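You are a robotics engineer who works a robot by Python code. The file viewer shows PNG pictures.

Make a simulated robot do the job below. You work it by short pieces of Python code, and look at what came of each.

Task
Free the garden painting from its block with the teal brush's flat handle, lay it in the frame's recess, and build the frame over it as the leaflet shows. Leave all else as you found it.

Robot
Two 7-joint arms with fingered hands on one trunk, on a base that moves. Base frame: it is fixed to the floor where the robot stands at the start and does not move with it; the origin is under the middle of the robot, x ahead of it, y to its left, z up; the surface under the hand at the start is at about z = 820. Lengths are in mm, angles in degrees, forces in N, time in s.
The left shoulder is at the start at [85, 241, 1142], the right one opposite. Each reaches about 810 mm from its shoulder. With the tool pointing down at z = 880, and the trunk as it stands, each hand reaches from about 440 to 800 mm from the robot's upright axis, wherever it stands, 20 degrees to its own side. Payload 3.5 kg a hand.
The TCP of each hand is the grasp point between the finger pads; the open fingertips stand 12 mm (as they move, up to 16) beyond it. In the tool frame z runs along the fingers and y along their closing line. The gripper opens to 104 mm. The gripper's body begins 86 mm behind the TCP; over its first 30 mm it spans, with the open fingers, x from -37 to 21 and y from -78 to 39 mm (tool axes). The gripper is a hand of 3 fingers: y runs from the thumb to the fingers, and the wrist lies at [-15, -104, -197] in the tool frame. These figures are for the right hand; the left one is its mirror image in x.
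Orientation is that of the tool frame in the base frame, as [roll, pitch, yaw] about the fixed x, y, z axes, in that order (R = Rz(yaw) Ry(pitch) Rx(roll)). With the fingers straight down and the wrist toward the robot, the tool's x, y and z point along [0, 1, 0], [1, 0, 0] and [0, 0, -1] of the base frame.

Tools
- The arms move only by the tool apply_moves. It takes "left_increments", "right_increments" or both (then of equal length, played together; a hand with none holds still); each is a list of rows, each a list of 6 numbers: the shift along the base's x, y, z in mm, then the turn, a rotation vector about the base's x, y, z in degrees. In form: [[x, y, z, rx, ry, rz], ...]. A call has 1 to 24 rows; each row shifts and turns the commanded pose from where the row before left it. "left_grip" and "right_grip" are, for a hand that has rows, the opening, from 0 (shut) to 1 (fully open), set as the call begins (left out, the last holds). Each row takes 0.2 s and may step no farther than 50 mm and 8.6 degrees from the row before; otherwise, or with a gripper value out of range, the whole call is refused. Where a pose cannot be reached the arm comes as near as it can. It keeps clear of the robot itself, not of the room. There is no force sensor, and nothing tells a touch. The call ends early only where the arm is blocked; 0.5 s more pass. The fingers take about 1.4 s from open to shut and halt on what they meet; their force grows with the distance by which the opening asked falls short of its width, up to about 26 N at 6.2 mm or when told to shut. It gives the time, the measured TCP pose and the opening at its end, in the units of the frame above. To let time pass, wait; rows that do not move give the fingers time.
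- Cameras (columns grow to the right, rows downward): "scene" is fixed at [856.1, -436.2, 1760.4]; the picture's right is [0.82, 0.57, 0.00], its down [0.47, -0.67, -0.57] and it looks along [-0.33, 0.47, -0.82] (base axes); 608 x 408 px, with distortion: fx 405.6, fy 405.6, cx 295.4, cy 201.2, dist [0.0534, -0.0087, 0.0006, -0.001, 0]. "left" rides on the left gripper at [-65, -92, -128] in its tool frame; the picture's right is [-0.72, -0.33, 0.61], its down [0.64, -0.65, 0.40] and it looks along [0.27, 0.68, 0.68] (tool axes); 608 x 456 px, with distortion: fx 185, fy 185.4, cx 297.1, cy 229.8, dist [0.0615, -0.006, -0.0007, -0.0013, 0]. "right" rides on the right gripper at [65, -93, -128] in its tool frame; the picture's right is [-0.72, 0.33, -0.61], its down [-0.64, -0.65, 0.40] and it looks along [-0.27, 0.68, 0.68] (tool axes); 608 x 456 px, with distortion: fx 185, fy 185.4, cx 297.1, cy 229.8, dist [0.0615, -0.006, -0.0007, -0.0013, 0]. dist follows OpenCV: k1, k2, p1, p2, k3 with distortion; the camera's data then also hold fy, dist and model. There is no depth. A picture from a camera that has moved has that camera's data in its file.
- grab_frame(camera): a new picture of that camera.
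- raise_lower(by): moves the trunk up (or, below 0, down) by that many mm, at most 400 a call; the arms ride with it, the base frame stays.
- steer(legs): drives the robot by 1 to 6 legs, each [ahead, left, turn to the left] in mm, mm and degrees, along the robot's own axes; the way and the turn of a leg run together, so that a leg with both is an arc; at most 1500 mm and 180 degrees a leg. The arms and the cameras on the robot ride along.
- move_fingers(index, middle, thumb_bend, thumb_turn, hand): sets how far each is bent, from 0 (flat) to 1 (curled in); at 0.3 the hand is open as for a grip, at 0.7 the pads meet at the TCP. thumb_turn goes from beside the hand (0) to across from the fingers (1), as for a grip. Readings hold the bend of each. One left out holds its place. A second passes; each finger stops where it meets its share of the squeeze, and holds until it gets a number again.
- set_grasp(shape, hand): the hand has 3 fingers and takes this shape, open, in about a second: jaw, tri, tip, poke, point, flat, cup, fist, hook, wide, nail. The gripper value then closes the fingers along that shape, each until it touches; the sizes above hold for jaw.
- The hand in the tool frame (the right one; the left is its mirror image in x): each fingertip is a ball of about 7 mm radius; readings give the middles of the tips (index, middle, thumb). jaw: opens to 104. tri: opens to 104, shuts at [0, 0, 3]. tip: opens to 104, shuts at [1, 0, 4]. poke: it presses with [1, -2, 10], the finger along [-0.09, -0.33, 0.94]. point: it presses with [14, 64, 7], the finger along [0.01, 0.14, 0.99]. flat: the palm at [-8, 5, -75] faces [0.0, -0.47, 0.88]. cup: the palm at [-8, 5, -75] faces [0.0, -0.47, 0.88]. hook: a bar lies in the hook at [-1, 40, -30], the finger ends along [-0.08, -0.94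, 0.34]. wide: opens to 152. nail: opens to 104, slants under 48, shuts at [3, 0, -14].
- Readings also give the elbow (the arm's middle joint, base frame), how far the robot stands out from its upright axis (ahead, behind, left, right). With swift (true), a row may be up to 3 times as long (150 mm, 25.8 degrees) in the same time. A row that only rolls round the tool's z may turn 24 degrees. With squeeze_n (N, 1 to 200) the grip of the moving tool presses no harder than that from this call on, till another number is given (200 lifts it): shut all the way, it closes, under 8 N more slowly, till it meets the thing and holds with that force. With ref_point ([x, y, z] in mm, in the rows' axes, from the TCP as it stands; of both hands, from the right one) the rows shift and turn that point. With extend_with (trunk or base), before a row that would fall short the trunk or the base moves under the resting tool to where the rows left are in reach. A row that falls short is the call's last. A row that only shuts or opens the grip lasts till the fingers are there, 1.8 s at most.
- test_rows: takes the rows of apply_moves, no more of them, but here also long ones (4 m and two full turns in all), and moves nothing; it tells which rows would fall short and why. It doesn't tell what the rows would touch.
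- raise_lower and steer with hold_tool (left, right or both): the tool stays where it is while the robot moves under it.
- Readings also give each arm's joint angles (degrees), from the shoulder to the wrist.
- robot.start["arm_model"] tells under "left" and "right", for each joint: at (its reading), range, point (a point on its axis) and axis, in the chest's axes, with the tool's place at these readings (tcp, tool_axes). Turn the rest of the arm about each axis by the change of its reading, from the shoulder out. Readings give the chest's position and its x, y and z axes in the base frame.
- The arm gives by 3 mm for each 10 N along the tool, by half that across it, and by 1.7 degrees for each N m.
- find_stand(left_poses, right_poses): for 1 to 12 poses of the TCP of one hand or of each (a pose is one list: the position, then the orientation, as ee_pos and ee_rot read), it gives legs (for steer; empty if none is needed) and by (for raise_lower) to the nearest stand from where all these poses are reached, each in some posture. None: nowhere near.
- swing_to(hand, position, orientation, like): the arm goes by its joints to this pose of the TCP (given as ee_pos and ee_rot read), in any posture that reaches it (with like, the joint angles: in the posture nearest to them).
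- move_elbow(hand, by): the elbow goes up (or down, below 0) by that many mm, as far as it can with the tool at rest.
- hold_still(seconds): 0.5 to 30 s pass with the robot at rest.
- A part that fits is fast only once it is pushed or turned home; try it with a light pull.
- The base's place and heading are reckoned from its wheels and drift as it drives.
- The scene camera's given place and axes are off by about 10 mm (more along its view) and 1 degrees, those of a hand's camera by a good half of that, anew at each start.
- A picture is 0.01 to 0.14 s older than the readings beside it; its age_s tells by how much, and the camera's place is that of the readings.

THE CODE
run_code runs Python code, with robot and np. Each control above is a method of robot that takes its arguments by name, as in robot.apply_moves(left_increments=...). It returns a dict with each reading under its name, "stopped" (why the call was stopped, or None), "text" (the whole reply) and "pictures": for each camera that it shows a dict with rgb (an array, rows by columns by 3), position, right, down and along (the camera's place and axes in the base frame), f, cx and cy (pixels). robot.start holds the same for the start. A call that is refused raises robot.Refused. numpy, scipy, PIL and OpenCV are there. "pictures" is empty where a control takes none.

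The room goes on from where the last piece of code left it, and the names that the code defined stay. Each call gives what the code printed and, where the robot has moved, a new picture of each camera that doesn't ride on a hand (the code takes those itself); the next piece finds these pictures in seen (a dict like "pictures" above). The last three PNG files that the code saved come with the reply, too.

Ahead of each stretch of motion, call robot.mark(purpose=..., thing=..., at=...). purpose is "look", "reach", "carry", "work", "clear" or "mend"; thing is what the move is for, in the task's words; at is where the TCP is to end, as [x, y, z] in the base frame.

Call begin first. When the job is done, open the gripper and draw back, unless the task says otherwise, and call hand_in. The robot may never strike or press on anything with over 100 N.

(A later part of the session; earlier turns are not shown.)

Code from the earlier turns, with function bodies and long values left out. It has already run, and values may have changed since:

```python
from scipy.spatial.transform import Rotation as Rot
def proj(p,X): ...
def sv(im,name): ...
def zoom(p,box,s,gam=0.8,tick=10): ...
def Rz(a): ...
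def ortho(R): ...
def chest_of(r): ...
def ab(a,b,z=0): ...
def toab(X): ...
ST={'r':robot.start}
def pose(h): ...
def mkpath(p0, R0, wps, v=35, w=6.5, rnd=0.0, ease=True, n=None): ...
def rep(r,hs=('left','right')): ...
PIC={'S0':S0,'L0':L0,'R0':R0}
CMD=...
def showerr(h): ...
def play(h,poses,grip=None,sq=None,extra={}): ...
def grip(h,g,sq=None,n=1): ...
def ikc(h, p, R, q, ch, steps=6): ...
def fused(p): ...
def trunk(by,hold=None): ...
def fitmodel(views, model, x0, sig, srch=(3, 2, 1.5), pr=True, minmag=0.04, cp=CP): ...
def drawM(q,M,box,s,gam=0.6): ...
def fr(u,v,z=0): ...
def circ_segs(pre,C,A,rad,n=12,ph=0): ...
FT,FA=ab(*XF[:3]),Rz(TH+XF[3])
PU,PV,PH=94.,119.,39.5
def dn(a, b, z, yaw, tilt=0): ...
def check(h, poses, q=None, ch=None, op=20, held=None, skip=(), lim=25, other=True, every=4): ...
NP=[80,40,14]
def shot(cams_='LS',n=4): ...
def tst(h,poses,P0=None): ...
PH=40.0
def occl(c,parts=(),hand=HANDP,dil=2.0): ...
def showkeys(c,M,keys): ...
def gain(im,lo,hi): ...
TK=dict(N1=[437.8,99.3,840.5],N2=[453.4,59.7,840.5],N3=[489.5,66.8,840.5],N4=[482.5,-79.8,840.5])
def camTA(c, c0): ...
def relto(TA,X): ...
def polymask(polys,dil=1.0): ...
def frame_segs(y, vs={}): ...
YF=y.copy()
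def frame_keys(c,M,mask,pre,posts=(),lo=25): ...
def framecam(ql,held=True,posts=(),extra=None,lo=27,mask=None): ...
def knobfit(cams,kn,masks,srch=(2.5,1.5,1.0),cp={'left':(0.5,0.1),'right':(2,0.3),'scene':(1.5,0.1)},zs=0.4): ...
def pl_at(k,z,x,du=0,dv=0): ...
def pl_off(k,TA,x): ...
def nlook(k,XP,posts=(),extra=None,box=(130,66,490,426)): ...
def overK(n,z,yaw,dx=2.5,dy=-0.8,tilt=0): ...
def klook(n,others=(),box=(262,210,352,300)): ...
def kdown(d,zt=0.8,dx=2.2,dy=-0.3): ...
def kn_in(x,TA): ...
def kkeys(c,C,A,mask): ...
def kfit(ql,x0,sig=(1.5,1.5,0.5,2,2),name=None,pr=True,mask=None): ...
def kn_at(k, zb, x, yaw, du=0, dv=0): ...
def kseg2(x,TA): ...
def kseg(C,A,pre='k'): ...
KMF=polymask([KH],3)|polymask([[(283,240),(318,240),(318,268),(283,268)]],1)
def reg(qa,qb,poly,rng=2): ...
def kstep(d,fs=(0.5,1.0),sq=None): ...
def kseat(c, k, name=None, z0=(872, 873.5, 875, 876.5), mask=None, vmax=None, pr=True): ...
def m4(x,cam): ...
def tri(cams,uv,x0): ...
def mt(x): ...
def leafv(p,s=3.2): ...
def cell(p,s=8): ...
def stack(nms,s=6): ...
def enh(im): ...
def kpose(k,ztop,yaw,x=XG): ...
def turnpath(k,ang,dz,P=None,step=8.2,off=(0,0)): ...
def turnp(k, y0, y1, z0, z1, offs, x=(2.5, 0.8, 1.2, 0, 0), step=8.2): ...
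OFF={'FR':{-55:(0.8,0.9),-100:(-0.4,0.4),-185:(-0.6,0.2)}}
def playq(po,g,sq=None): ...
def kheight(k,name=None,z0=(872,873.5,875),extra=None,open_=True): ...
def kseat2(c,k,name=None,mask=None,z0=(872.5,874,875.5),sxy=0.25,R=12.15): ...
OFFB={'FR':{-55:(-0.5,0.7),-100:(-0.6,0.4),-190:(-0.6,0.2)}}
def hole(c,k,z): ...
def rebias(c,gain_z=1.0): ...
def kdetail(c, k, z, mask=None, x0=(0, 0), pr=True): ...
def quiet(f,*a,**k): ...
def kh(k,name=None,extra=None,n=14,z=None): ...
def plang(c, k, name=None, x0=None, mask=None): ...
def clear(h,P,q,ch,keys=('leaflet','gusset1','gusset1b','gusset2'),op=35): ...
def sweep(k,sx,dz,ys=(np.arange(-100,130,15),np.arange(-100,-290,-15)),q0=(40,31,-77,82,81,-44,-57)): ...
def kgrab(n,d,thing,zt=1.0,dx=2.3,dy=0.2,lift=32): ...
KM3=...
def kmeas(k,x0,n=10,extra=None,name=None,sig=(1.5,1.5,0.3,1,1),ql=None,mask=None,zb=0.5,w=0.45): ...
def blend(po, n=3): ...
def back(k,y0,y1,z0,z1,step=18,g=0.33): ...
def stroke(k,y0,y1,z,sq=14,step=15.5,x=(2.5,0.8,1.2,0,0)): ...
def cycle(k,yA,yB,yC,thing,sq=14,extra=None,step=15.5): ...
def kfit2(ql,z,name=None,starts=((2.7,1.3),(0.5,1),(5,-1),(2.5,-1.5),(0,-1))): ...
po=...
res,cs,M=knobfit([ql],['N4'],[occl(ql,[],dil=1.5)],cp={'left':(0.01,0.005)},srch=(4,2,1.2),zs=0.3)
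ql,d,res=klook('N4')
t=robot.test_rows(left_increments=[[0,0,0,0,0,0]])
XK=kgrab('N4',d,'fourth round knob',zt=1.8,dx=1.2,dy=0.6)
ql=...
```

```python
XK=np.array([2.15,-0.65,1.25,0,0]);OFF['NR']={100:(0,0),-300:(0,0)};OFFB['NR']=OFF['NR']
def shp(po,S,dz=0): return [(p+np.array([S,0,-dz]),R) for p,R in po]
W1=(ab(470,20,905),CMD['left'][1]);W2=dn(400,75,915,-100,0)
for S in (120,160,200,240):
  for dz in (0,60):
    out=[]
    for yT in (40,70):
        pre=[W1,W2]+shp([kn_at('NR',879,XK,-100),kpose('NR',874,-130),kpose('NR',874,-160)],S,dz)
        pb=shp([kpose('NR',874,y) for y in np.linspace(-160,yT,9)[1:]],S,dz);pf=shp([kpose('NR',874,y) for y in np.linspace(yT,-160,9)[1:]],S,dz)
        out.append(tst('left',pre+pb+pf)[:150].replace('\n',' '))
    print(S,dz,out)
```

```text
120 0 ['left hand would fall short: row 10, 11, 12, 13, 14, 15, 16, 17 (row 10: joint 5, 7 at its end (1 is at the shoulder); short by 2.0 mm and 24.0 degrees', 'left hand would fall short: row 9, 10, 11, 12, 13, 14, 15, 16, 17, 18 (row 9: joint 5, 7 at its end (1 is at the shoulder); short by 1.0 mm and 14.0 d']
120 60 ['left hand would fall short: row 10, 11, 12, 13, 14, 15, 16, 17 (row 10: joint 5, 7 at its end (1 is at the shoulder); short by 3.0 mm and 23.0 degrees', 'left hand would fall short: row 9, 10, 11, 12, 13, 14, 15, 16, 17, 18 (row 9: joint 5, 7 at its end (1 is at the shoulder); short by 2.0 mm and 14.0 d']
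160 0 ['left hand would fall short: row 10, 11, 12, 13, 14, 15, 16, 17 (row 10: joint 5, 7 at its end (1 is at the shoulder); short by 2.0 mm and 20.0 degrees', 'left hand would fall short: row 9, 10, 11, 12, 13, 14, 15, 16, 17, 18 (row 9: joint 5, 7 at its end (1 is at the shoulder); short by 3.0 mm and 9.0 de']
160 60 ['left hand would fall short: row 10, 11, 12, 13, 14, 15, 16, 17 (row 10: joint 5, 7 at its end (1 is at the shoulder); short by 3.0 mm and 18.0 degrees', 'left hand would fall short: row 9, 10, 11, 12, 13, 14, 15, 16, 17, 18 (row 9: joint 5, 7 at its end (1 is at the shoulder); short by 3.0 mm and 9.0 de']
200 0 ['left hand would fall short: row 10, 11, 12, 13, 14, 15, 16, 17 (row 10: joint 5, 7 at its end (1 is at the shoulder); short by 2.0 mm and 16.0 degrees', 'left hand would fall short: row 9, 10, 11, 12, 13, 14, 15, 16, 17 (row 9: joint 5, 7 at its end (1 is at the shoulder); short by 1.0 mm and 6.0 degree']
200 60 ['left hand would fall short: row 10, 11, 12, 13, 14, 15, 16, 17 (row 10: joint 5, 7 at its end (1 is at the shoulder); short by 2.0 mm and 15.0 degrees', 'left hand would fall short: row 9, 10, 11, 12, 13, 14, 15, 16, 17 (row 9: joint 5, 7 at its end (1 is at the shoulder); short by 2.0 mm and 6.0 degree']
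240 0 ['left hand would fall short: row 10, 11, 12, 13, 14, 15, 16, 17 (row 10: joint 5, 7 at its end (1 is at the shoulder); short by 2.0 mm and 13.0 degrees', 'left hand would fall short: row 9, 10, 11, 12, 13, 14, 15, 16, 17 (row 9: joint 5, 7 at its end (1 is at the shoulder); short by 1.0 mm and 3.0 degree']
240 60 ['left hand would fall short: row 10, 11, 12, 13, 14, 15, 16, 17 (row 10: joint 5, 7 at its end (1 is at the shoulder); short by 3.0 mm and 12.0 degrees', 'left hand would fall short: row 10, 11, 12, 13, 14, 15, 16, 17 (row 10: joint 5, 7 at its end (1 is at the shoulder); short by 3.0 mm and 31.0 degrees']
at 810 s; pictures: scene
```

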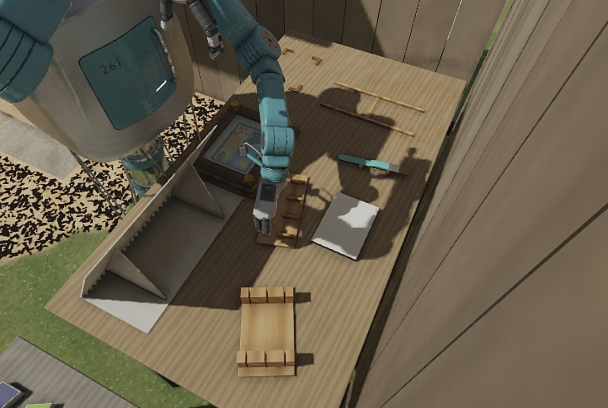

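```python
def shp(po,S,dz=0,Y=0): return [(p+np.array([S,Y,-dz]),R) for p,R in po]
for S,Y in ((120,80),(120,160),(120,240),(180,80),(180,160),(180,240)):
  for dz in (0,75,130):
    yT=50
    pre=[W1,W2]+shp([kn_at('NR',879,XK,-100),kpose('NR',874,-130),kpose('NR',874,-160)],S,dz,Y)
    pb=shp([kpose('NR',874,y) for y in np.linspace(-160,yT,10)[1:]],S,dz,Y);pf=shp([kpose('NR',874,y) for y in np.linspace(yT,-160,9)[1:]],S,dz,Y)
    print(S,Y,dz,tst('left',pre+pb+pf)[:110].replace('\n',' '))
sv(zoom(shot('S',4)[0],(0,100,400,408),3,0.7,20),'c194.png')
```

```text
120 80 0 left hand would fall short: row 11, 12, 13, 14, 15, 16, 17, 18 (row 11: joint 5, 7 at its end (1 is at the sho
120 80 75 left hand would fall short: row 11, 12, 13, 14, 15, 16, 17, 18 (row 11: joint 5, 7 at its end (1 is at the sho
120 80 130 left hand would fall short: row 11, 12, 13, 14, 15, 16, 17, 18 (row 11: the arm would meet the robot's body; s
120 160 0 left hand would fall short: row 11, 12, 13, 14, 15, 16, 17 (row 11: joint 5, 7 at its end (1 is at the shoulde
120 160 75 left hand would fall short: row 11, 12, 13, 14, 15, 16, 17 (row 11: the arm would meet the robot's body; short
120 160 130 left hand would fall short: row 11, 12, 13, 14, 15, 16, 17 (row 11: the arm would meet the robot's body; short
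120 240 0 left hand would fall short: row 12, 13, 14, 15, 16, 17 (row 12: joint 5, 7 at its end (1 is at the shoulder); 
120 240 75 left hand would fall short: row 12, 13, 14, 15, 16, 17 (row 12: joint 5, 7 at its end (1 is at the shoulder); 
120 240 130 every row is in reach
180 80 0 left hand would fall short: row 11, 12, 13, 14, 15, 16, 17, 18 (row 11: joint 5, 7 at its end (1 is at the sho
180 80 75 left hand would fall short: row 11, 12, 13, 14, 15, 16, 17, 18 (row 11: joint 5, 7 at its end (1 is at the sho
180 80 130 left hand would fall short: row 11, 12, 13, 14, 15, 16, 17, 18 (row 11: joint 5, 7 at its end (1 is at the sho
180 160 0 left hand would fall short: row 11, 12, 13, 14, 15, 16, 17 (row 11: joint 5, 7 at its end (1 is at the shoulde
180 160 75 left hand would fall short: row 11, 12, 13, 14, 15, 16, 17 (row 11: joint 5, 7 at its end (1 is at the shoulde
180 160 130 left hand would fall short: row 11, 12, 13, 14, 15, 16, 17 (row 11: joint 5, 7 at its end (1 is at the shoulde
180 240 0 left hand would fall short: row 12, 13, 14, 15, 16, 17 (row 12: joint 5, 7 at its end (1 is at the shoulder); 
180 240 75 every row is in reach
180 240 130 every row is in reach
['S108']
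at 810 s; pictures: scene, c194.png
```

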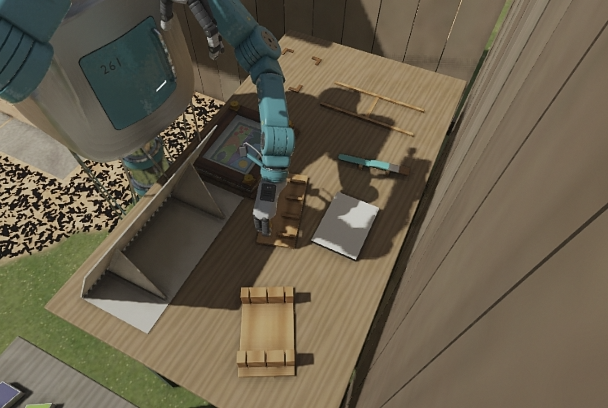

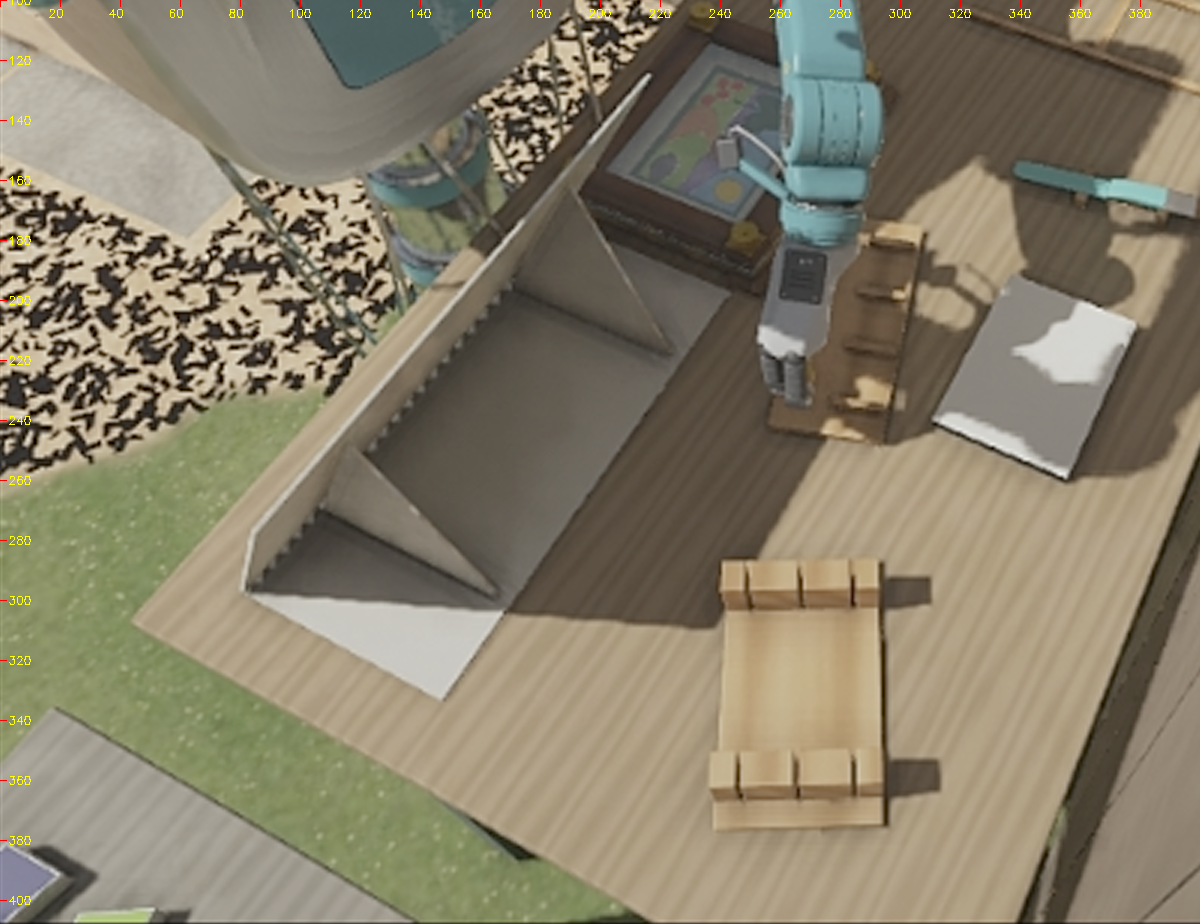

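```python
S=150;P=CMD['left'];W2=dn(395,72,912,-98,0)
po=mkpath(*P,[(ab(480,-60,897),P[1]),(ab(462,40,908),dn(0,0,0,-85,0)[1]),W2],v=34,w=8,rnd=0.8)
print([np.round(toab(p[0])).astype(int).tolist() for p in po]);q=check('left',po,op=18,every=0,skip=('frame','tray'),lim=50);print(tst('left',po))
ch=chest_of(ST['r'])
for s in (50,100,150):
    print(s,end=' ');check('left',[(W2[0]-[s,0,0],W2[1])],q=q,ch=(ch[0]-[s,0,0],ch[1]),op=18,every=0,skip=('frame',),lim=60,other=False)
ch2=(ch[0]-[S,0,0],ch[1])
for Y in (np.arange(-100,-74,5),np.arange(-100,-176,-5)):
    qq=q.copy()
    for y in Y:
        Pk=kpose('NR',873,y)
        for _ in range(3): qq,e_=ikc('left',*Pk,qq,ch2,1)
        print(y,np.round(qq).astype(int),[(round(float(o[0]),1),o[1]) for o in [clear('left',Pk,qq,ch2,op=op)[0] for op in (33,16)]],int(clear('left',Pk,qq,ch2)[1][0]))
print(tst('left',[po[2],po[-1]]+shp([kn_at('NR',879,XK,-90)]+[kpose('NR',873,y) for y in (-90,-115,-140,-165,-140,-115,-85)],S)))
```

```text
[[480, -76, 883], [478, -53, 895], [473, -23, 901], [468, 9, 905], [456, 36, 908], [433, 54, 910], [408, 66, 911], [395, 72, 912]]
  clearances {'postFR': (42.2, 7, 'h0'), 'railF': (45.2, 7, 'h0'), 'railR': (48.1, 7, 'h0')}
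every row is in reach
50   clearances {'postFR': (41.7, 0, 'h1'), 'railF': (44.0, 0, 'h1'), 'railR': (48.6, 0, 'h1')}
100   clearances {'leaflet': (56.9, 0, 'h11'), 'railR': (51.8, 0, 'h1')}
150   clearances {'leaflet': (49.7, 0, 'h7'), 'railR': (55.7, 0, 'h1')}
-100 [  35   34  -66  105 -117   57  143] [(12.9, 'leafh1'), (16.4, 'leafh4')] 264
-95 [  27   32  -58  107 -123   61  146] [(11.5, 'leafh1'), (14.4, 'leafh4')] 254
-90 [  20   29  -50  109 -130   65  148] [(10.5, 'leafh1'), (12.4, 'leafh4')] 244
-85 [  13   24  -42  110 -136   69  148] [(9.1, 'leafh4'), (10.6, 'leafh4')] 235
-80 [   7   18  -34  112 -143   72  147] [(6.5, 'leafh4'), (9.1, 'leafh4')] 225
-75 [   3   15  -32  113 -148   73  149] [(4.1, 'leafh4'), (8.0, 'leafh4')] 217
-100 [  35   34  -66  105 -117   57  143] [(12.9, 'leafh1'), (16.4, 'leafh4')] 264
-105 [  33   32  -62  103 -114   62  135] [(14.4, 'leafh1'), (17.5, 'leafh1')] 274
-110 [  40   33  -71  101 -107   58  132] [(16.0, 'leafh1'), (18.1, 'leafh1')] 284
-115 [  48   33  -80   99 -100   55  127] [(17.7, 'leafh1'), (18.9, 'leafh1')] 283
-120 [ 53  32 -85  97 -94  54 122] [(19.5, 'leafh1'), (19.8, 'leafh1')] 282
-125 [ 54  31 -86  95 -92  57 116] [(21.4, 'leafh1'), (20.8, 'leafh1')] 281
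-130 [ 56  30 -88  92 -88  58 110] [(23.2, 'leafh1'), (21.9, 'leafh1')] 280
-135 [ 57  28 -89  90 -86  61 105] [(25.1, 'leafh1'), (23.1, 'leafh1')] 278
-140 [ 60  26 -91  88 -82  62 100] [(27.0, 'leafh1'), (24.3, 'leafh1')] 276
-145 [ 60  25 -92  86 -81  65  95] [(28.8, 'leafh1'), (25.6, 'leafh1')] 275
-150 [ 62  23 -95  84 -78  66  91] [(30.7, 'leafh1'), (26.9, 'leafh1')] 273
-155 [ 63  21 -95  82 -78  69  86] [(23.5, 'leafh17'), (23.5, 'leafh17')] 270
-160 [ 65  19 -98  80 -75  71  82] [(14.5, 'leafh17'), (14.5, 'leafh17')] 267
-165 [ 66  17 -98  78 -75  73  78] [(5.8, 'leafh17'), (5.8, 'leafh17')] 265
-170 [ 66  16 -99  76 -75  76  74] [(-2.5, 'leafh17'), (-2.5, 'leafh17')] 263
-175 [  68   14 -102   75  -73   77   69] [(-10.0, 'leafh17'), (-10.0, 'leafh17')] 261
every row is in reach
at 810 s; pictures: scene
```

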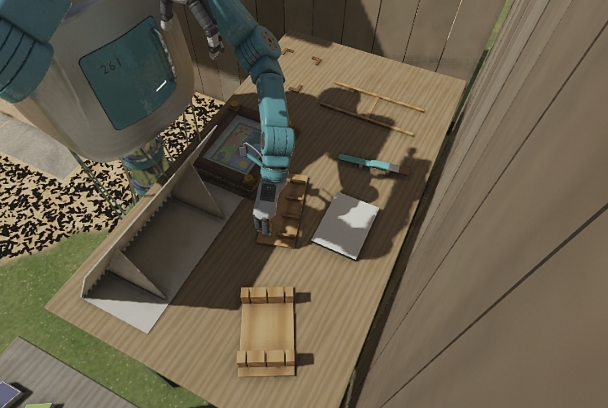

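```python
robot.mark(purpose='carry',thing='fourth round knob',at=kn_at('NR',863.7,XK,-87)[0].tolist())
play('left',po)
p0=pose('left');b0=np.array(ST['r']['robot x, y, heading'])
r=robot.steer(legs=[[-150,0,0]]);ST['r']=r;rep(r,('left','right'));print(r['stopped'],b0,r['robot x, y, heading'])
t=robot.test_rows(left_increments=[[0,0,0,0,0,0]]);print(t['text'])
p1=pose('left');print(np.round(p1[0]-p0[0],1),np.round(p1[0]+np.array(r['left_fingertips'])@p1[1].T,1))
ql,=shot('L',10);XK=kfit(ql,XK,sig=(1.5,1.5,0.3,1,1),name='c195.png')
M=frame_segs(YF,{'A':ql});sv(drawM(ql,showkeys(ql,M,frame_keys(ql,M,KMF,'A',('NR',),27)),(0,0,608,456),2,0.6),'c196.png')
```

```text
t 812.4 stopped None base [-1.9, -2.5, 0.1] chest [19.5, 0.1, 1320.1]
  left [379.3, 126.7, 910.5] [179.7, 0.0, 0.5] w 15.1 q [40.7, 42.8, -60.3, 101.3, -100.3, 60.0, 131.9] elb [196.1, 430.3, 1141.7]
  ab [393.2  72.7 910.5] err [-1.8  0.7 -1.5] [-0.3   0.04  0.5 ]
t 814.1 stopped None base [-148.6, 0.1, 0.2] chest [-130.0, -0.5, 1321.0]
  left [230.8, 129.2, 910.7] [179.9, 0.1, 0.7] w 14.5 q [40.8, 42.7, -60.3, 101.1, -100.2, 60.1, 131.9] elb [48.5, 429.0, 1138.2]
  right [196.9, 0.3, 1333.7] [-179.8, 0.1, 90.3] w 103.6 q [114.7, 10.8, -65.5, 112.7, 83.6, -115.4, 97.1] elb [166.8, -268.9, 1440.6]
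None [-1.9 -2.5  0.1] [-148.6, 0.1, 0.2]
every row is in reach
left fingertips at the last pose, as now bent (base frame): [[224.0, 116.0, 907.0], [242.0, 115.0, 907.0], [230.0, 147.0, 908.0]]
[-148.5    2.5    0.2] [[223.6 115.8 906.4]
 [242.1 115.8 906.9]
 [228.9 146.7 908.1]]
['L297']
knob in hand [ 1.8  -0.78  1.28  0.    0.48] 41
at 814 s; pictures: scene, c195.png, c196.png
```

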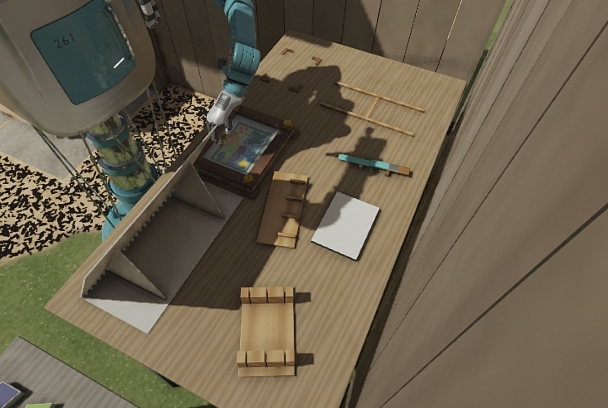

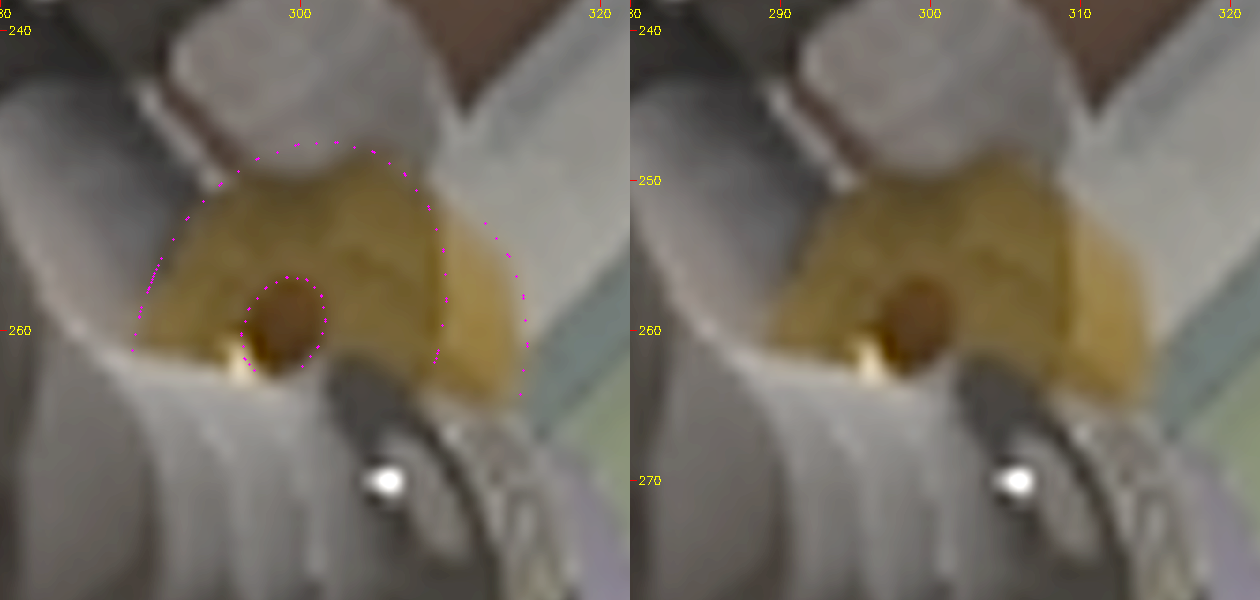

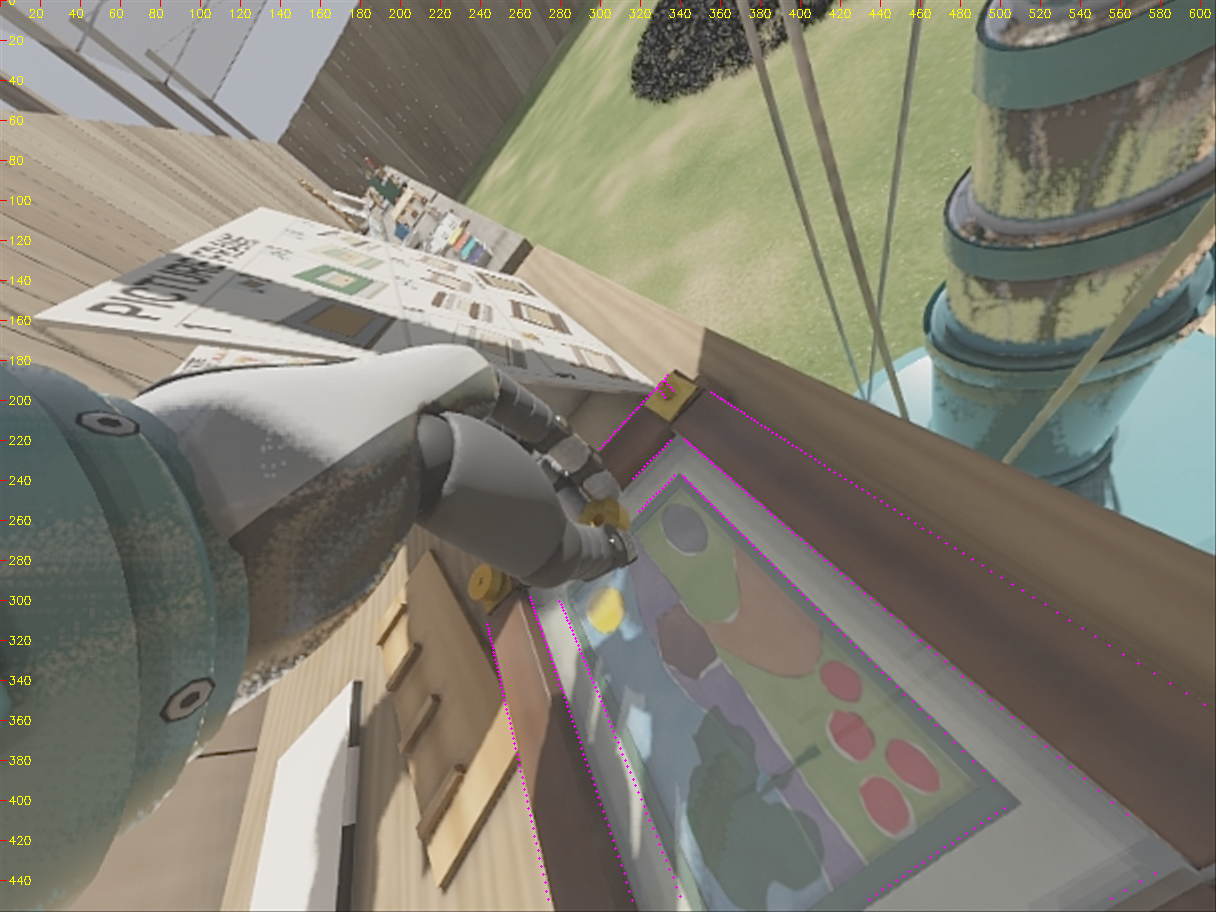

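```python
CMD['left']=(p1[0]+np.array([0.3,0,0.2]),ortho(Rz(0.1)@CMD['left'][1]));CMD['right']=pose('right');showerr('left')
M=frame_segs(YF,{'A':ql});K=frame_keys(ql,M,KMF|polymask([[(230,275),(260,275),(260,305),(230,305)]],1),'A',('NR',),27)
x,cs=fitmodel([(ql,K,4,0.3)],lambda y:M,[0],[1],srch=(6,4,3,1.5,1.0),minmag=0.02,cp={'left':(5,0.4)},pr=True)
TA=camTA(cs[0],ql);DR=TA[0]-ql['TA'][0];print('drift (base)',np.round(DR,1),'frame',np.round(FA.T@DR,1),'rot',np.round(np.degrees(Rot.from_matrix(TA[1]@ql['TA'][1].T).as_rotvec()),2))
sv(drawM(cs[0],showkeys(cs[0],M,K),(280,160,608,456),3.5,0.6),'c197.png')
```

```text
ab [246.5  95.8 910.7] err [-0.3  0.  -0.2] [-0.09  0.11  0.6 ]
x [0.0]
sd [1.0]
    left [0.13, -0.35, -0.01, -0.12, -0.25, -0.22] [0.1, 0.07, 0.14, -0.16, -0.01, -0.02, -0.21, -0.17, -0.04, -0.14, -0.09, -0.12, 0.33, -0.12, 0.33]
drift (base) [ 0.3 -0.9  0.5] frame [ 0.2 -0.9  0.5] rot [-0.12 -0.25 -0.22]
at 814 s; pictures: c197.png
```

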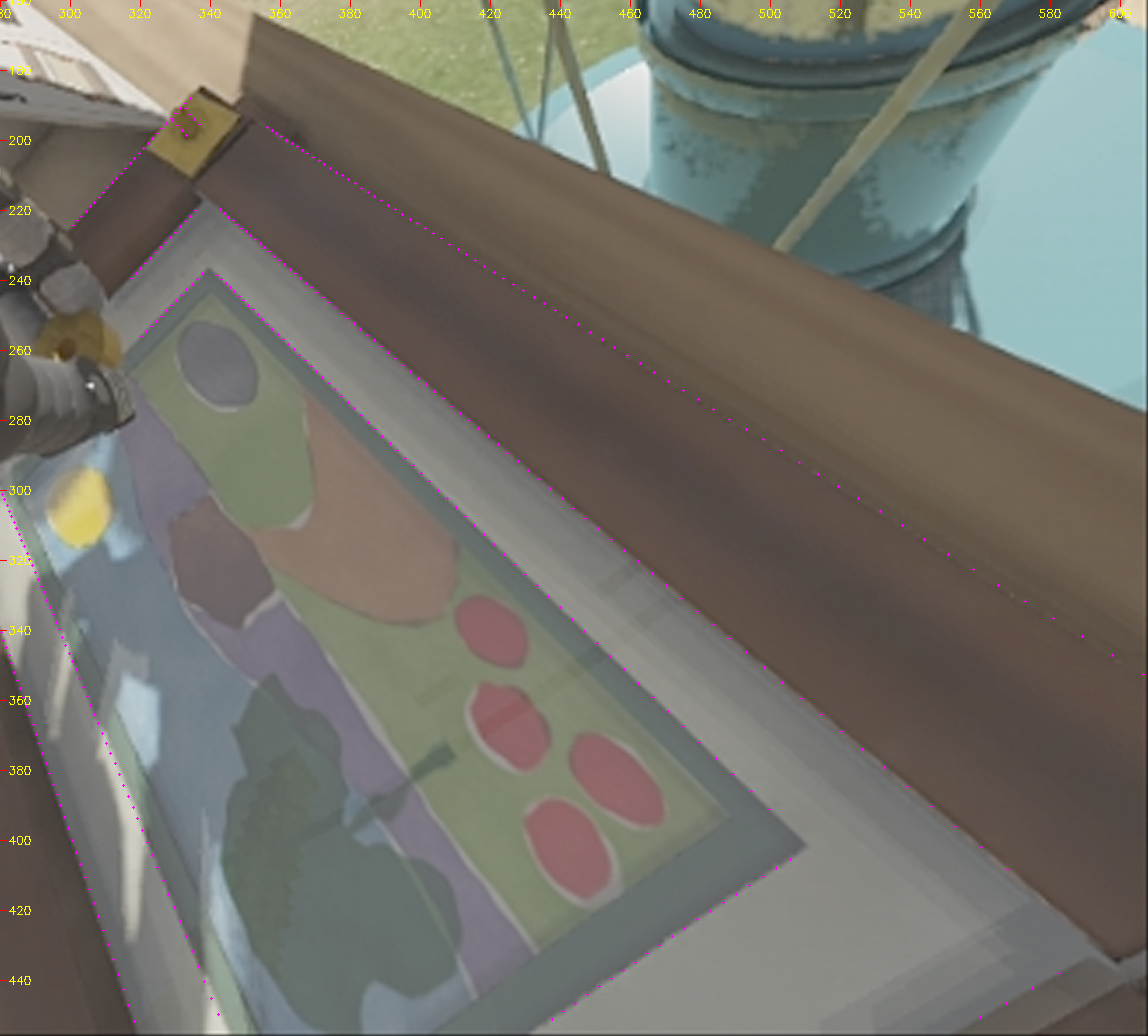

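```python
P=CMD['left'];T=kn_at('NR',879,XK,-87)
po=mkpath(*P,[(ab(182,58,899),T[1]),T],v=20,w=6,rnd=0.8)
print([np.round(toab(p[0])).astype(int).tolist() for p in po]);q=check('left',po,op=16,every=0,skip=('frame','postNR'),lim=50);print(tst('left',po))
play('left',po)
XK,e,c=kmeas('NR',XK,name='c198.png')
sv(drawM(c,showkeys(c,c['M'],c['K']),(0,0,608,456),2,0.6),'c199.png')
```

```text
[[240, 92, 910], [228, 85, 907], [213, 76, 905], [198, 68, 902], [186, 57, 899], [180, 43, 896], [177, 29, 894], [176, 22, 892]]
  clearances {'leaflet': (18.8, 7, 'h4'), 'railN': (24.2, 7, 'h1'), 'railR': (24.4, 7, 'h1')}
every row is in reach
t 816.0 stopped None base [-149.1, 0.1, 0.2] chest [-129.3, 1.4, 1319.6]
  left [170.5, 44.1, 894.5] [179.9, 0.5, 11.9] w 14.5 q [31.7, 34.9, -63.5, 112.8, -128.7, 57.8, 163.4] elb [24.7, 393.8, 1095.5]
  ab [175.   19.9 894.5] err [-0.7 -1.6  2.2] [-0.1   0.01  0.45]
['L298']
knob in hand [ 2.34 -1.12  1.28  0.31  0.64] 40
hand [ -96.3 -121.7  895.1] - cmd [-0.6 -1.8  2.8] - reading [-0.5 -0.5  0.1]
NR knob bottom - post top [-0.1  -1.26  9.38] tilt [-0.2 -0.2] top z 894.0 w 14.5
at 816 s; pictures: scene, c198.png, c199.png
```

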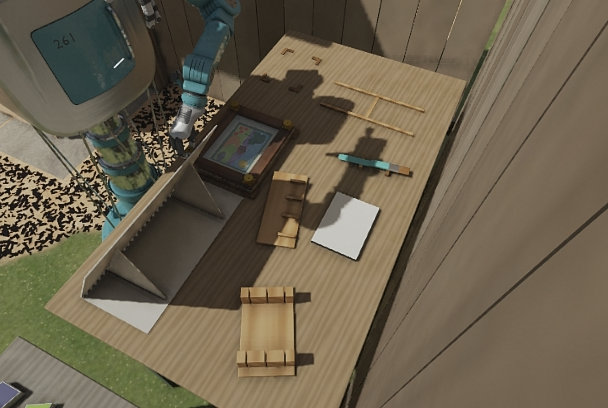

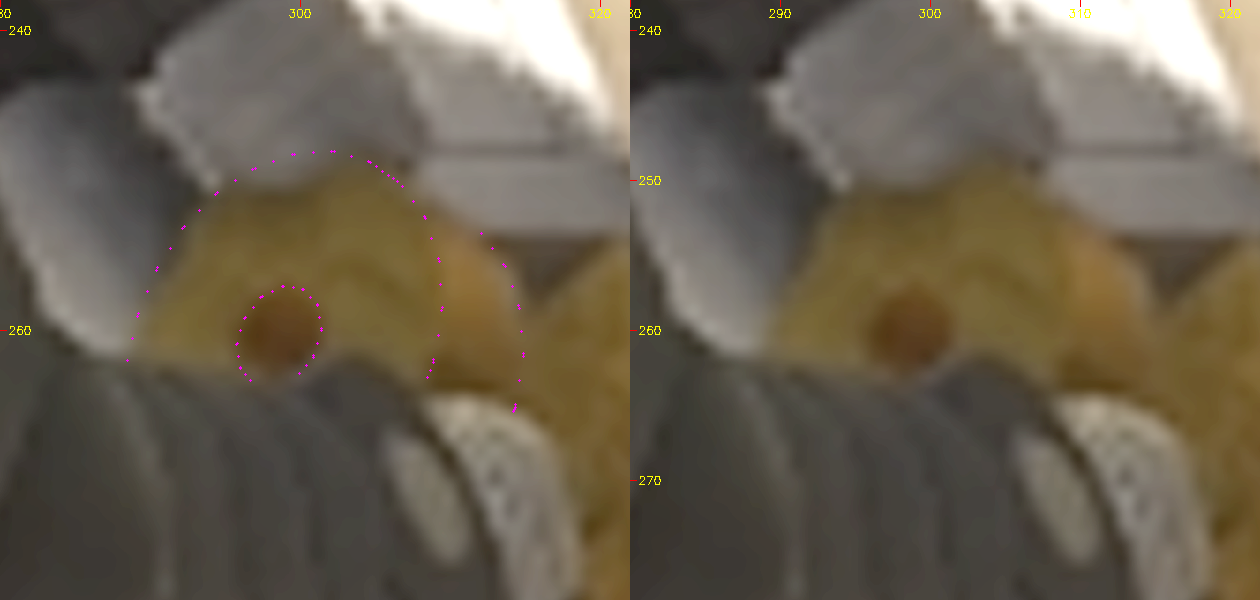

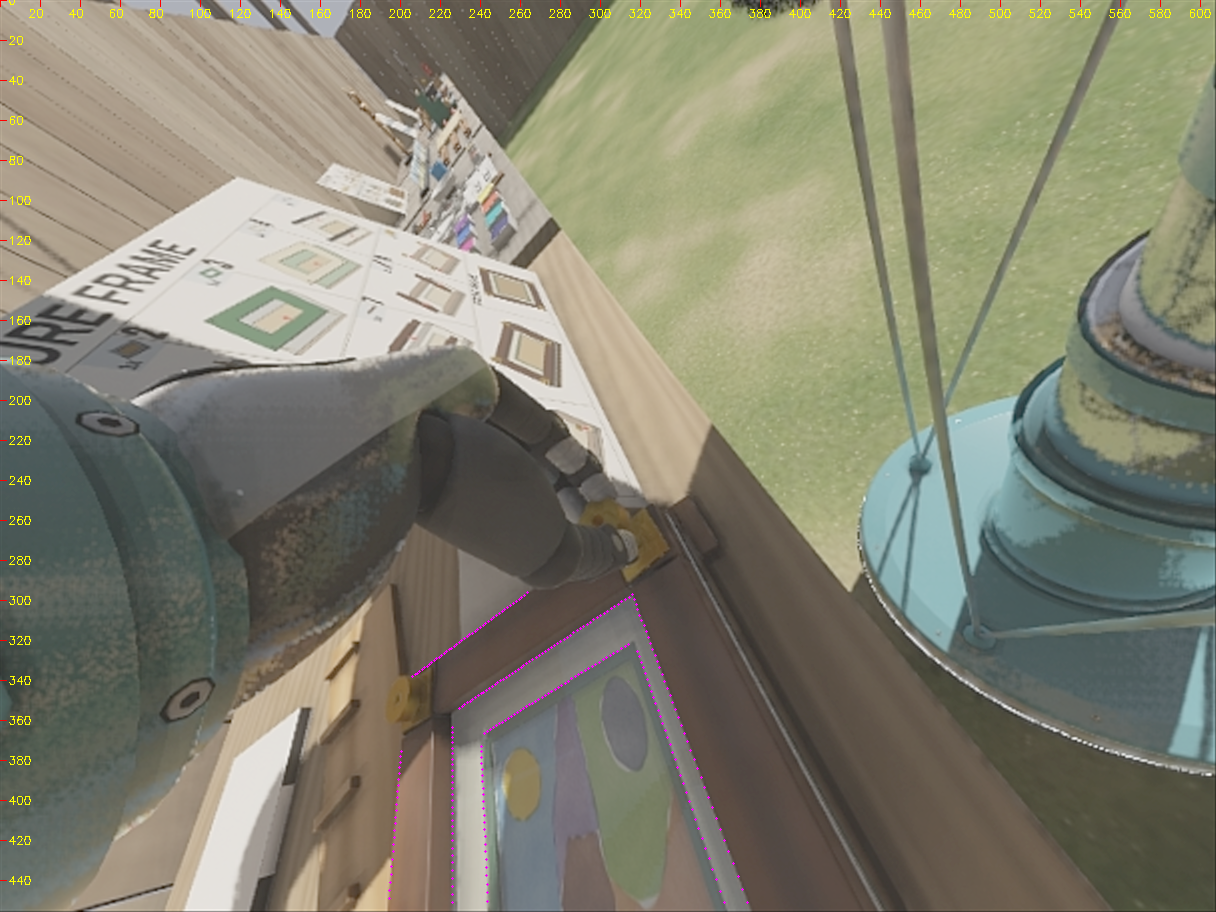

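```python
kstep([-e[0],-e[1],-(e[2]-2.6)],fs=(0.35,0.7,1.0))
XK,e,c=kmeas('NR',XK,name='c200.png')
```

```text
t 817.1 stopped None base [-149.1, 0.1, 0.2] chest [-129.3, 1.5, 1319.6]
  left [171.2, 47.3, 886.4] [179.9, 0.5, 11.9] w 14.0 q [31.1, 35.0, -63.6, 111.8, -128.7, 56.6, 162.4] elb [22.6, 393.5, 1093.2]
  ab [176.1  23.  886.4] err [0.3 0.2 0.9] [-0.1   0.01  0.45]
['L299']
knob in hand [ 4.35 -0.78  1.22  0.61  0.28] 35
hand [ -95.6 -119.5  887.6] - cmd [ 0.  -0.9  2.1] - reading [-0.  -0.9  1.3]
NR knob bottom - post top [2.85 0.4  1.41] tilt [ 0.1 -0.5] top z 886.0 w 14.0
at 817 s; pictures: scene, c200.png
```

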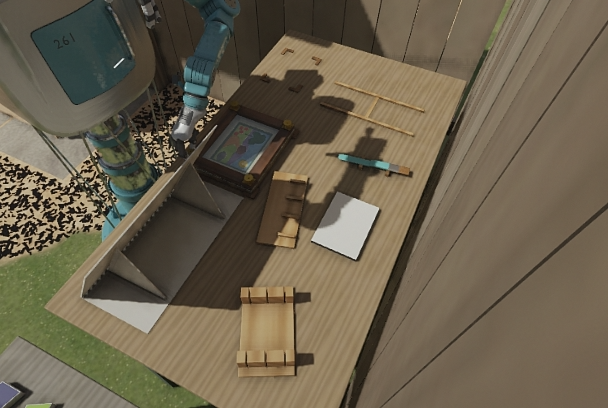

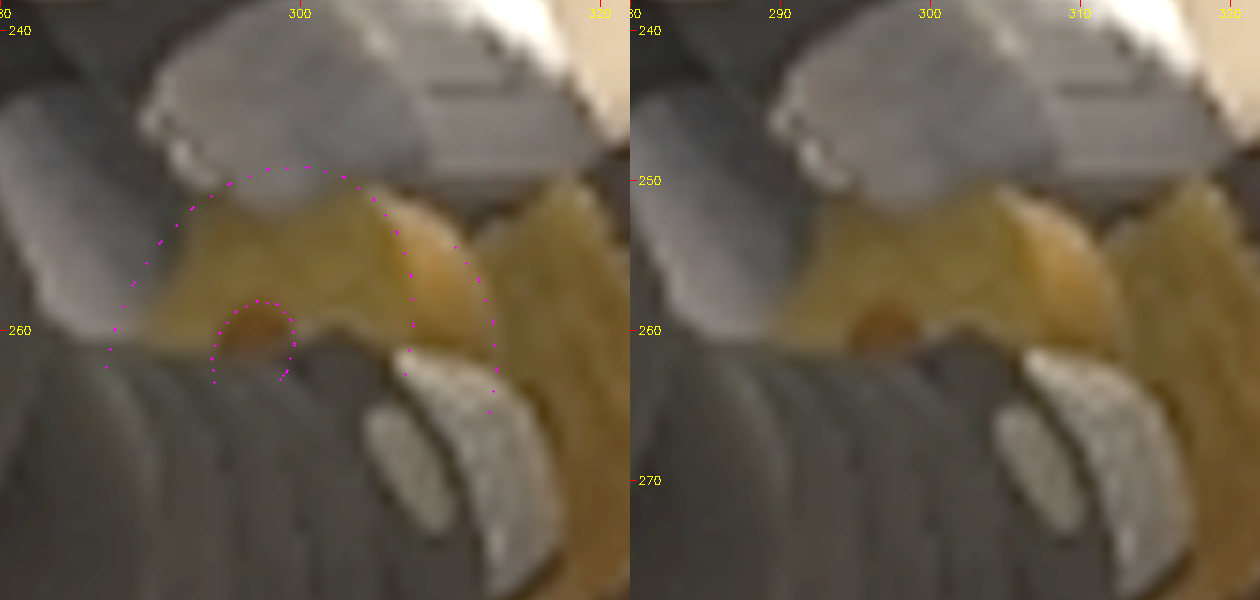

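```python
print(ST['r']['left_fingertips'])
XK,e,c=kmeas('NR',XK,ql=fused(PIC['L299']),mask=KM3)
kstep([-2.6,-0.4,0.3],fs=(0.5,1.0))
KM4=KM3|polymask([[(280,260.5),(303,259),(312,261),(312,270),(280,270)],[(290,245),(303,245),(302,252),(297,253.5),(290,252)]],0)
XK,e,c=kmeas('NR',XK,name='c201.png',mask=KM4);print(ST['r']['left_fingertips'])
```

```text
[[-5.0, 9.4, 2.8], [11.5, 12.1, 2.8], [-0.7, -13.7, 2.0]]
knob in hand [ 4.44 -0.85  1.19  0.61  0.16] 21
hand [ -95.6 -119.5  887.6] - cmd [ 0.  -0.9  2.1] - reading [-0.  -0.9  1.3]
NR knob bottom - post top [2.91 0.47 1.44] tilt [ 0.2 -0.4] top z 886.0 w 14.0
t 817.9 stopped None base [-149.1, 0.1, 0.2] chest [-130.0, 1.3, 1320.9]
  left [167.6, 44.7, 886.1] [179.9, 0.4, 11.9] w 9.2 q [28.8, 34.2, -61.3, 112.2, -129.7, 58.1, 161.3] elb [12.6, 391.7, 1088.5]
  ab [172.2  20.9 886.1] err [-1.  -1.5  0.3] [-0.09 -0.09  0.45]
['L300']
knob in hand [5.1  0.53 1.14 0.64 0.05] 15
hand [ -98.8 -119.8  887.5] - cmd [-0.6 -0.8  1.7] - reading [-0.7 -0.3  1.3]
NR knob bottom - post top [ 0.44 -1.22  1.4 ] tilt [ 0.3 -0.5] top z 886.0 w 9.2
[[-5.2, 6.1, 3.2], [11.4, 11.9, 3.4], [-2.1, -10.5, 2.6]]
at 818 s; pictures: scene, c201.png
```

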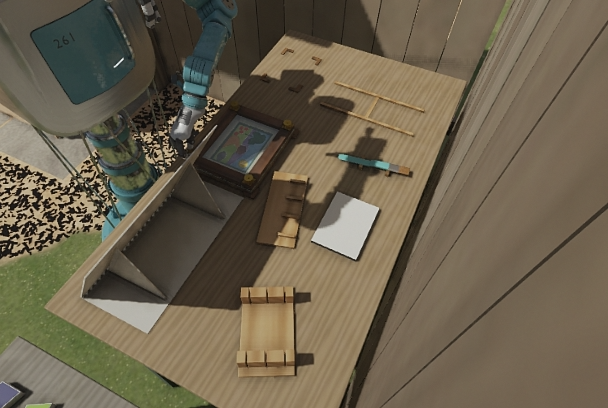

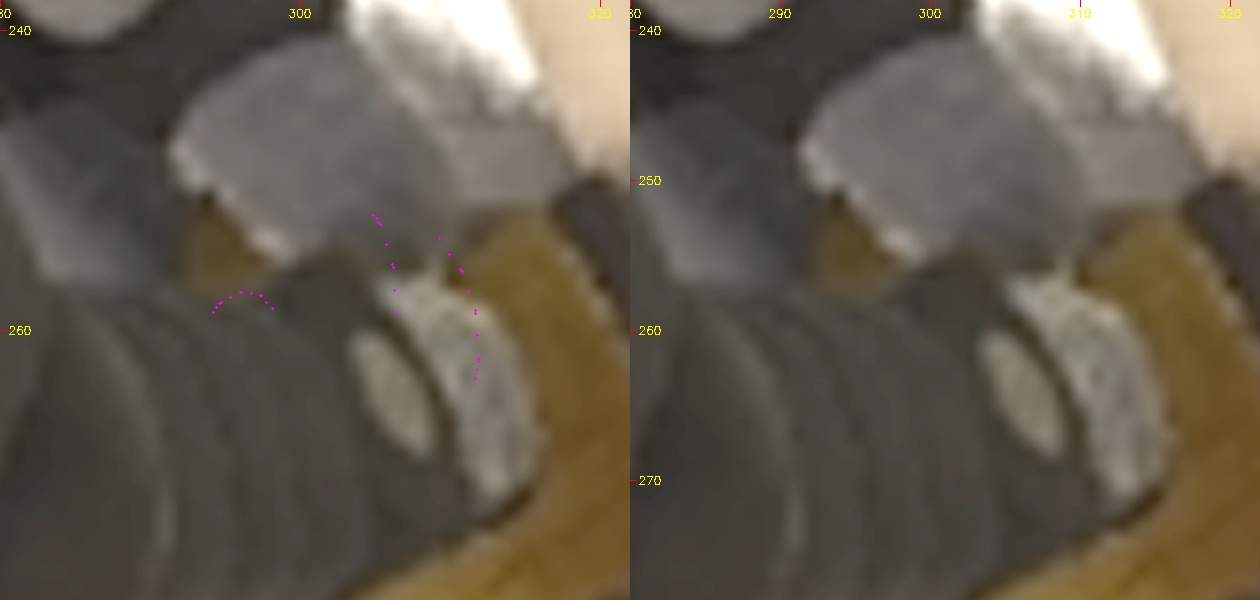

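```python
ql,qs,qr=shot('LSR',10);print(ST['r']['time'],ql.get('age_s'))
c=framecam(ql,mask=KMF);X=fr(-PU,-PV,PH)
M={**kseg(*kn_in(np.array([10,-2,1.2,0,0]),c['TA'])),**circ_segs('p',X,FA,3,8)}
b=(255,215,345,305);sv(np.hstack([gain(drawM(c,M,b,7,0.6),20,200),gain(zoom(c,b,7,0.6),20,200)]),'c202.png')
ims=[]
for cc in (qs,qr):
    u=proj(cc,[X])[0];w=22;ims.append(gain(drawM(cc,circ_segs('p',X,FA,3,8),(int(u[0])-w,int(u[1])-w,int(u[0])+w,int(u[1])+w),14,0.6),20,220))
sv(np.hstack(ims),'c203.png');print('post top in tool',np.round(relto(c['TA'],X),1))
```

```text
['L301', 'S109', 'R69']
817.9 0.095
hand [ -98.8 -119.8  887.6] - cmd [-0.6 -0.8  1.7] - reading [-0.7 -0.3  1.4]
post top in tool [ 4.9 -0.6 14.9]
at 818 s; pictures: c202.png, c203.png
```

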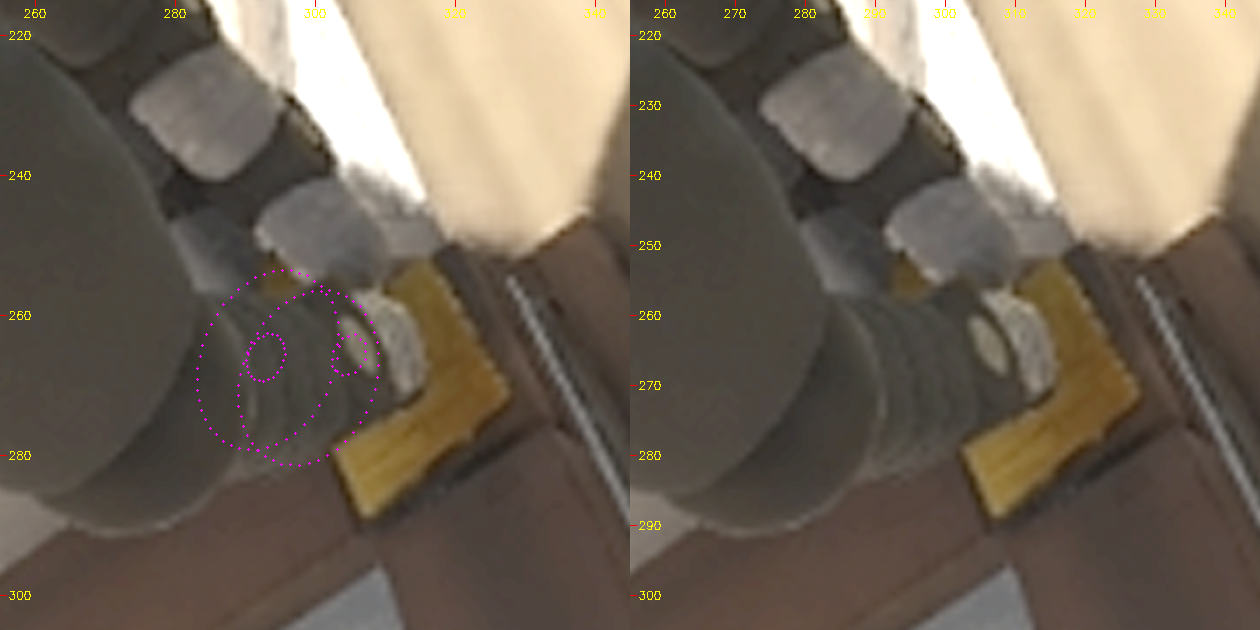

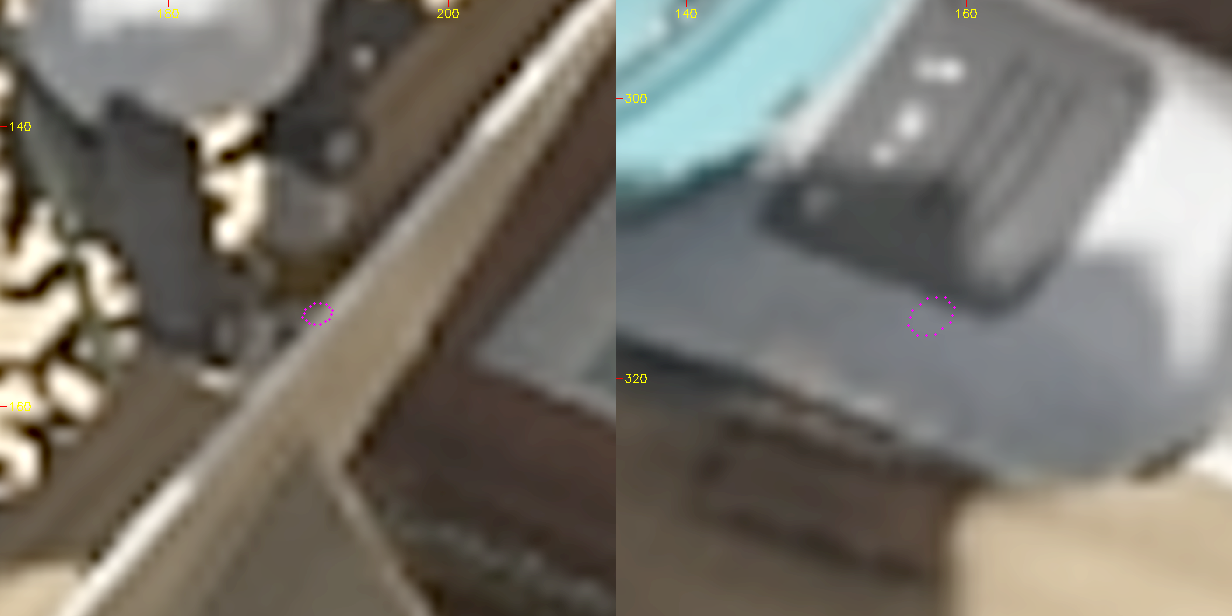

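```python
robot.mark(purpose='mend',thing='fourth round knob',at=CMD['left'][0].tolist())
grip('left',0,4)
ql,=shot('L',10);c=framecam(ql,mask=KMF);X=fr(-PU,-PV,PH);print('post top in tool',np.round(relto(c['TA'],X),1))
b=(265,225,335,295);sv(np.hstack([gain(zoom(q_,b,9,0.6),20,200) for q_ in (fused(PIC['L301']),ql)]),'c204.png')
```

```text
t 818.5 stopped None base [-149.1, 0.1, 0.2] chest [-129.8, 1.4, 1320.8]
  left [167.7, 44.5, 886.0] [179.9, 0.5, 11.9] w 8.7 q [28.8, 34.2, -61.3, 112.2, -129.7, 58.1, 161.3] elb [12.6, 391.7, 1088.5]
  ab [172.3  20.7 886. ] err [-0.9 -1.7  0.2] [-0.1   0.01  0.45]
  tips [[-6.3, 5.0, 3.5], [11.9, 12.2, 5.3], [-2.4, -12.2, 2.1]] bend [0.71, 0.66, 0.65, 1.0]
['L302']
hand [ -98.9 -119.9  887.4] - cmd [-0.7 -0.8  1.6] - reading [-0.8 -0.2  1.3]
post top in tool [ 5.1 -0.6 14.8]
at 819 s; pictures: scene, c204.png
```

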